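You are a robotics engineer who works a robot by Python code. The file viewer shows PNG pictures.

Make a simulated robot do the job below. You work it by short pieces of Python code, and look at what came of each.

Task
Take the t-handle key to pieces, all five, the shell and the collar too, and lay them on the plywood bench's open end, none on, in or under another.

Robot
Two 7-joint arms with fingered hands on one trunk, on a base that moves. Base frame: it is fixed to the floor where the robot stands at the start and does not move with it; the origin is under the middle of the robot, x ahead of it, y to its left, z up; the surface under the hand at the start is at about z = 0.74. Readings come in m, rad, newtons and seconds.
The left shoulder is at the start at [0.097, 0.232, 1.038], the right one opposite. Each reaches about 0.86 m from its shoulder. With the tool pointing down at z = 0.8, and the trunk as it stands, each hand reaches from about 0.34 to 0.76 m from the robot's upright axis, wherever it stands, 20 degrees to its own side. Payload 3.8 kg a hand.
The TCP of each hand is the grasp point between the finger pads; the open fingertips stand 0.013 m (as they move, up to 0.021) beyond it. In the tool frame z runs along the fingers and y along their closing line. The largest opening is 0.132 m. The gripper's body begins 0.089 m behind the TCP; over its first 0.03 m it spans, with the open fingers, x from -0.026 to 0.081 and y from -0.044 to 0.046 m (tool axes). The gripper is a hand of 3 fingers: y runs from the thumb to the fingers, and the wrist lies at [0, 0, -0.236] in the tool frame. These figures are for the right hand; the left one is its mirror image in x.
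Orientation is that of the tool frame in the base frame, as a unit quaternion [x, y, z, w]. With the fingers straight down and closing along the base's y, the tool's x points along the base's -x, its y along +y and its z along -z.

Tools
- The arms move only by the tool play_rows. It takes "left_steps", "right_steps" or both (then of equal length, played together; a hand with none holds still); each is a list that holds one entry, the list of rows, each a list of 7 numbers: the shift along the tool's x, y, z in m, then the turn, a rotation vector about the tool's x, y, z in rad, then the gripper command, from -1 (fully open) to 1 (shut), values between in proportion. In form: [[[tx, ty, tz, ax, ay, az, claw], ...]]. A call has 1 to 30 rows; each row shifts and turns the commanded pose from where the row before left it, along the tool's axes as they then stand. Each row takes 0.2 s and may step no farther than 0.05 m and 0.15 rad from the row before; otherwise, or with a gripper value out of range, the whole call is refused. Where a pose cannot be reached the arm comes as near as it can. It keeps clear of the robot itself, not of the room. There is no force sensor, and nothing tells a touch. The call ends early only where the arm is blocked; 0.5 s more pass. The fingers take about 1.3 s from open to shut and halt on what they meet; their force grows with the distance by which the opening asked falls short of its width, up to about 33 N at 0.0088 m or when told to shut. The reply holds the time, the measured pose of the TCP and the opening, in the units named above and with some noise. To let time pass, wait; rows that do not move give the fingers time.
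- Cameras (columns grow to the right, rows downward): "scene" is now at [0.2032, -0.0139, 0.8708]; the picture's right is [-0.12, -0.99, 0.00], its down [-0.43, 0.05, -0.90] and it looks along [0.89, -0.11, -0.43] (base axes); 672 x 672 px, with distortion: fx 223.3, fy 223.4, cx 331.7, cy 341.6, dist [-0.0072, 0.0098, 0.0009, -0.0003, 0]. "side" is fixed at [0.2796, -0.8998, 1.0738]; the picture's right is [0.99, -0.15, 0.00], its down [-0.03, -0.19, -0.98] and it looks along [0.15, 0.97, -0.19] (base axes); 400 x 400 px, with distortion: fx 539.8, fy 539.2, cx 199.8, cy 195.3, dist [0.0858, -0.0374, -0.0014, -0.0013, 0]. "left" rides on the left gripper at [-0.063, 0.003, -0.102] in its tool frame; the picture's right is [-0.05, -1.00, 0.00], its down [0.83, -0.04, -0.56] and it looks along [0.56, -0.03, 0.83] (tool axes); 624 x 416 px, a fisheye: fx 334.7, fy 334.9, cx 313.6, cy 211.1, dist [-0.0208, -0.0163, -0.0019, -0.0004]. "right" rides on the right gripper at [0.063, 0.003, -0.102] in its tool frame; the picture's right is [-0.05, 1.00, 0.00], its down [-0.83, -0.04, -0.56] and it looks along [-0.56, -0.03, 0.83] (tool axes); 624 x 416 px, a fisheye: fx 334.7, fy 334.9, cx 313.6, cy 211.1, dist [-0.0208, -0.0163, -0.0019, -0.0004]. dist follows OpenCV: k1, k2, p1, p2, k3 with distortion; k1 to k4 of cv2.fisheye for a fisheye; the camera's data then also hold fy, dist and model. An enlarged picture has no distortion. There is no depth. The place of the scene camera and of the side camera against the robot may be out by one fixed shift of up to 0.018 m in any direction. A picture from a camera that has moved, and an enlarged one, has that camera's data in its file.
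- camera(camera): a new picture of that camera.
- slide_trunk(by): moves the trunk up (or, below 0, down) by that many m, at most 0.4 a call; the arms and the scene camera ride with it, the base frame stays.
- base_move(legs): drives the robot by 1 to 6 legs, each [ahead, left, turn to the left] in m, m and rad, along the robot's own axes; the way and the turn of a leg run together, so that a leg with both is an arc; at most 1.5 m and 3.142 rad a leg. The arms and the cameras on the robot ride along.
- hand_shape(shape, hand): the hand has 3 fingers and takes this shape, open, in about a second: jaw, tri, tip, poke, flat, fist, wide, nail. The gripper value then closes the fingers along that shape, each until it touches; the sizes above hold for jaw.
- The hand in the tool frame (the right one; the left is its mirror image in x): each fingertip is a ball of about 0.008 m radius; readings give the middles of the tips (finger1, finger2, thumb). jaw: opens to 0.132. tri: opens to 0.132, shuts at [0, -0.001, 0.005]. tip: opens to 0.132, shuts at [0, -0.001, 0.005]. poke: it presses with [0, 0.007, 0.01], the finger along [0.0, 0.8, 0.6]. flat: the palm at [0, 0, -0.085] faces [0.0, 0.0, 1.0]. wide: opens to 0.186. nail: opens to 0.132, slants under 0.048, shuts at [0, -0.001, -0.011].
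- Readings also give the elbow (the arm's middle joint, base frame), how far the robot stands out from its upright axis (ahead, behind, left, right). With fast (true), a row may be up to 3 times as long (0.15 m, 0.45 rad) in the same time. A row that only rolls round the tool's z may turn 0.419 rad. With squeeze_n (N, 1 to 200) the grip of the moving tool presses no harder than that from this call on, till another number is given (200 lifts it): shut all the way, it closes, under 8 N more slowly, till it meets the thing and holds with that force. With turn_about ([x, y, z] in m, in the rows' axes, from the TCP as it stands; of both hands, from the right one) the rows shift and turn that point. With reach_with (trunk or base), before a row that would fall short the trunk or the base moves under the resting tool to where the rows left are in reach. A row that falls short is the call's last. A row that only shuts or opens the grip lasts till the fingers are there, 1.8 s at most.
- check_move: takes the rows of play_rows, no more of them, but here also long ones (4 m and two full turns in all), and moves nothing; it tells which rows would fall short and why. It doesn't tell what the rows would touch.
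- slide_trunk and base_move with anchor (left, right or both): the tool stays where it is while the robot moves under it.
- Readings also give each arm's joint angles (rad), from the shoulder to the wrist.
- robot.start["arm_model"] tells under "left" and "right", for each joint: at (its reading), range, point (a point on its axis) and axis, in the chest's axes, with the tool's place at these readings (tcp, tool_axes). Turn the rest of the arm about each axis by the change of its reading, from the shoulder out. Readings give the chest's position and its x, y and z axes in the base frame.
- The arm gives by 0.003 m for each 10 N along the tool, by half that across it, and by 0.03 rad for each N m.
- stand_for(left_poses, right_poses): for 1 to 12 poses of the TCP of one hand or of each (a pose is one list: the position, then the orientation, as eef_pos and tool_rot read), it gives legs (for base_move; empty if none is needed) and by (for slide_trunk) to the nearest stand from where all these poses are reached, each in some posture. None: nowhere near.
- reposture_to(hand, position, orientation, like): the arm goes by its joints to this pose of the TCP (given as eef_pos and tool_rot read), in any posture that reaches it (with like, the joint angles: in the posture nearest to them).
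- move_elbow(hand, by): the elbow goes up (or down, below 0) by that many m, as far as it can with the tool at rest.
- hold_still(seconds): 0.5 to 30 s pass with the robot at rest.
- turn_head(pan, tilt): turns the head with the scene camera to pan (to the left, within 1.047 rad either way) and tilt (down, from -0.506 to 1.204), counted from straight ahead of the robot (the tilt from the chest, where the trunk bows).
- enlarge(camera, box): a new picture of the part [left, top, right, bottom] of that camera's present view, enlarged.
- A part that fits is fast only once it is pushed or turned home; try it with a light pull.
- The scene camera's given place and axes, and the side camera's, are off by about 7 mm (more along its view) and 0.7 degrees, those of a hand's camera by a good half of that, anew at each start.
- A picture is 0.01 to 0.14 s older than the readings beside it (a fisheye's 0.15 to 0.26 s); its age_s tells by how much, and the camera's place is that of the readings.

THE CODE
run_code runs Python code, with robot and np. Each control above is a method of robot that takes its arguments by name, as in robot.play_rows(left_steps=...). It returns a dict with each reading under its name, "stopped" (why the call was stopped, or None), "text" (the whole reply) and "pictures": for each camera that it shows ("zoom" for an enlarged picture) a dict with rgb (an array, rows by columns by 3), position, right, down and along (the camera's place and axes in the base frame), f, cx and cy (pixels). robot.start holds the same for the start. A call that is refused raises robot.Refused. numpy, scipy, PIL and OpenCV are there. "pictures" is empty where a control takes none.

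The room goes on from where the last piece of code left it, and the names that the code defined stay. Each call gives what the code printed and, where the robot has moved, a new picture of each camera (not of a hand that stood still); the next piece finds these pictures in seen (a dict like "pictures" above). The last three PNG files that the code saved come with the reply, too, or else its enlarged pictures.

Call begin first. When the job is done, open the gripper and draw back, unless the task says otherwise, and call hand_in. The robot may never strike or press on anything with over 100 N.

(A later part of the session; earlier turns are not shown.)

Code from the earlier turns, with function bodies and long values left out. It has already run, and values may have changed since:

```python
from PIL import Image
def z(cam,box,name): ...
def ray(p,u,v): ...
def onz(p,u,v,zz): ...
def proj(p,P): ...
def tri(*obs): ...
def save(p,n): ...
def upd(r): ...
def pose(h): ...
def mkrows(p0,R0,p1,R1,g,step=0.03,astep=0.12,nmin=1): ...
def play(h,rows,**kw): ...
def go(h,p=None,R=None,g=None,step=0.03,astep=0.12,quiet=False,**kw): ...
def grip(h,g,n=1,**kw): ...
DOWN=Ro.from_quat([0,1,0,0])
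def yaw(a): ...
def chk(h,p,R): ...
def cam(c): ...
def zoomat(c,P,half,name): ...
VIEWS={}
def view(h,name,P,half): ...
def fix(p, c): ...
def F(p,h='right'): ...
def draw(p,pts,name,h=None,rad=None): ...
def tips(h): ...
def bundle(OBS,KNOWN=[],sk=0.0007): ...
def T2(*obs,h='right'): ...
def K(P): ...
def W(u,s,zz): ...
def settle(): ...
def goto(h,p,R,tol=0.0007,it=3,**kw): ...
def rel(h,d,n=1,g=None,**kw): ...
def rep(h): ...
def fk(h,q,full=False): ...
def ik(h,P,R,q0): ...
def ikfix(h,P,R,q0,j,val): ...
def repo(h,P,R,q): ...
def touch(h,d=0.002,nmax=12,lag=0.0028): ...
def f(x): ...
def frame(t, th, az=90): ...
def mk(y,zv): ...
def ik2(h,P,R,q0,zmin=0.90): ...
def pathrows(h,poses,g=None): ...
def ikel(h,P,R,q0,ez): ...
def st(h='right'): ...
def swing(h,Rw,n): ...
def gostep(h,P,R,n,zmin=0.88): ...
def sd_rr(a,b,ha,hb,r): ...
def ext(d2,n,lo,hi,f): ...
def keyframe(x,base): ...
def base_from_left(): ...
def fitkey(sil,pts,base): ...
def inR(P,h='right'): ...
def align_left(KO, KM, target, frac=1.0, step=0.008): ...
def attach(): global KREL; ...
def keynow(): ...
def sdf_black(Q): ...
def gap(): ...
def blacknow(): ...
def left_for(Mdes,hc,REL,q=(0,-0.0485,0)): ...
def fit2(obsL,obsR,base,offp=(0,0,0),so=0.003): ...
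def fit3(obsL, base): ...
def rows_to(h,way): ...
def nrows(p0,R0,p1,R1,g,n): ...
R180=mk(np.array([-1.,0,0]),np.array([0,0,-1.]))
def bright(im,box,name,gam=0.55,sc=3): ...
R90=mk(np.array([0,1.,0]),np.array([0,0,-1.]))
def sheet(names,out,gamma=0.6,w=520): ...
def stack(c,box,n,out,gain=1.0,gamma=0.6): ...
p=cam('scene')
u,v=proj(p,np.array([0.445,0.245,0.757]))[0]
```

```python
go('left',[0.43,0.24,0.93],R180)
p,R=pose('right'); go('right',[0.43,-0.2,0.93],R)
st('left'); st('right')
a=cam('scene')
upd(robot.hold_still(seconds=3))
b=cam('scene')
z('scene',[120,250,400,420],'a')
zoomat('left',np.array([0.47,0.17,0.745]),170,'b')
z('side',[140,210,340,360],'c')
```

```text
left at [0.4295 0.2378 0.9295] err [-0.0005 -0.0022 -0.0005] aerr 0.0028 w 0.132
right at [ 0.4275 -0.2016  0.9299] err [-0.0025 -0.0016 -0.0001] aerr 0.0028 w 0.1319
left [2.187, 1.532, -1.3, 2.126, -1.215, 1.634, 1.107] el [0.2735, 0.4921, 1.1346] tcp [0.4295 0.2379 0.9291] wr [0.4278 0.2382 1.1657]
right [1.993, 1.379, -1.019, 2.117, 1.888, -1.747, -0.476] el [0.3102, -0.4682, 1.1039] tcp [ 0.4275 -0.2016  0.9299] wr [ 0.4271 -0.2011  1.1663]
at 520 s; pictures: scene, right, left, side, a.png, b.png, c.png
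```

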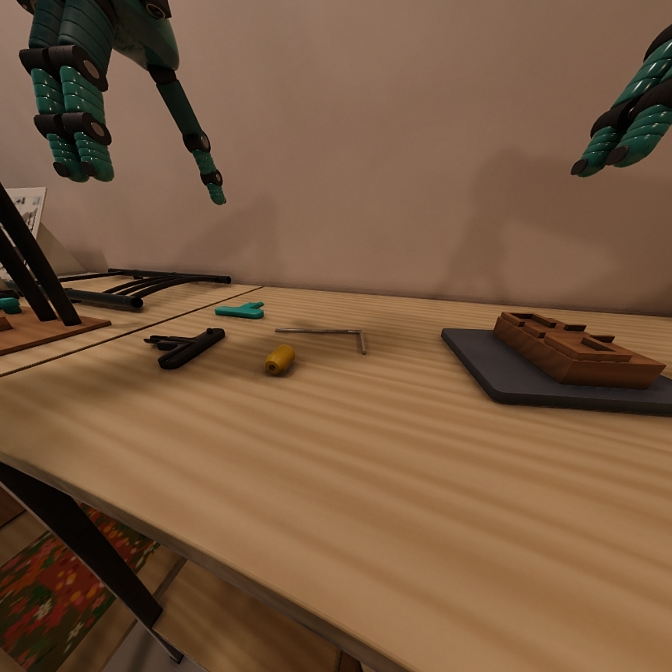

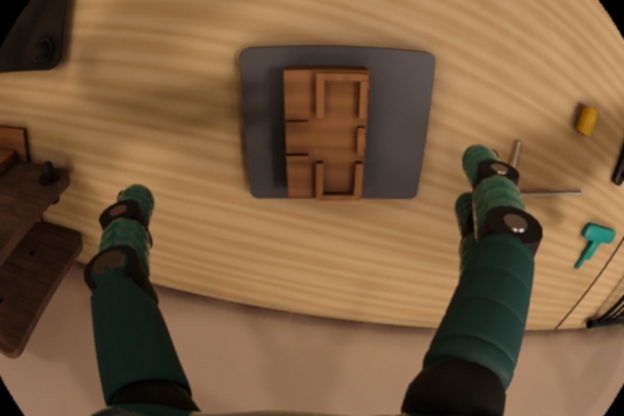

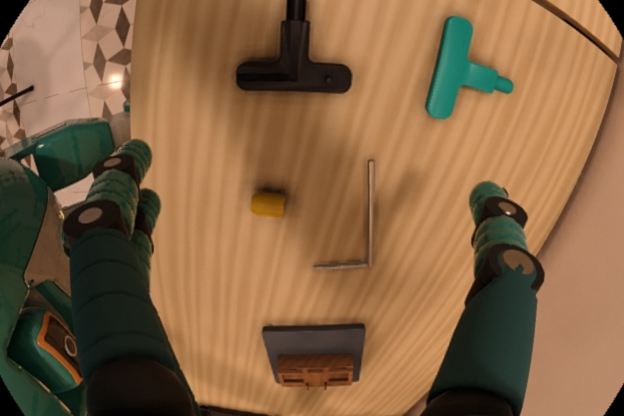

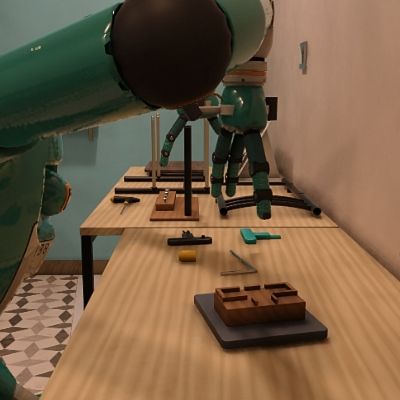

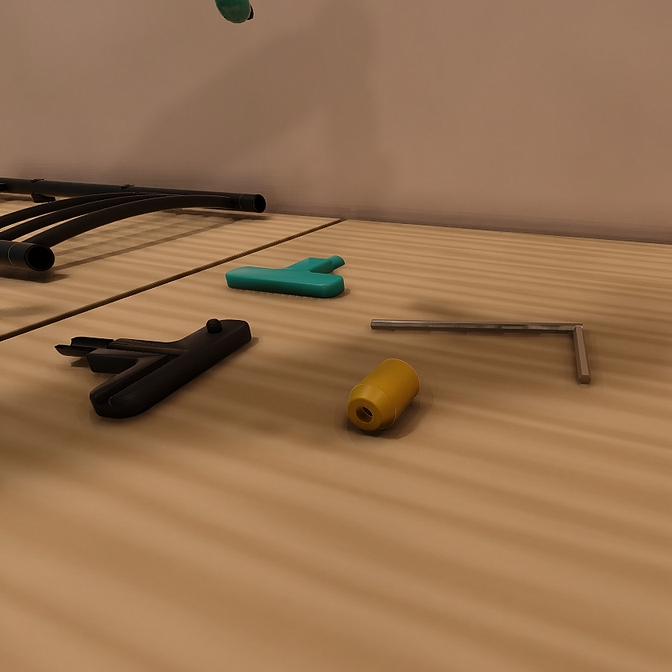

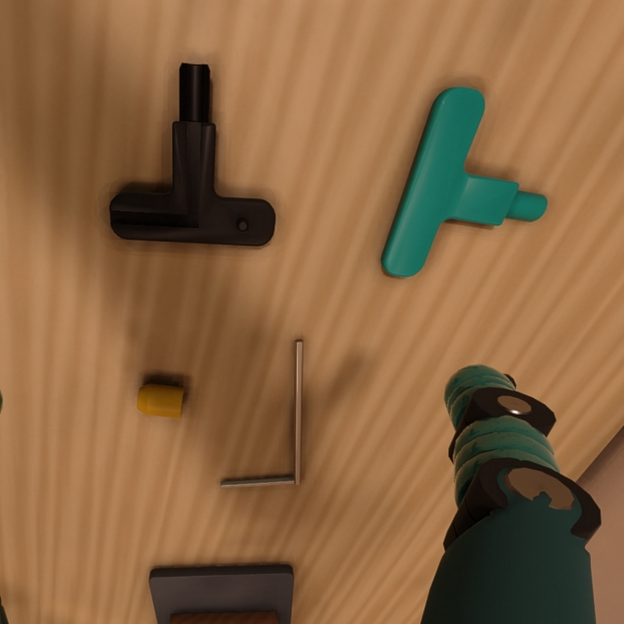

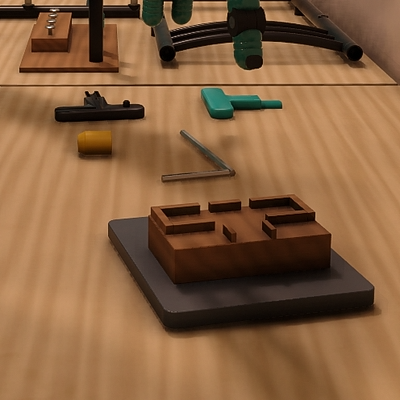

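Request:
hand_in()

```text
Handed in.
```

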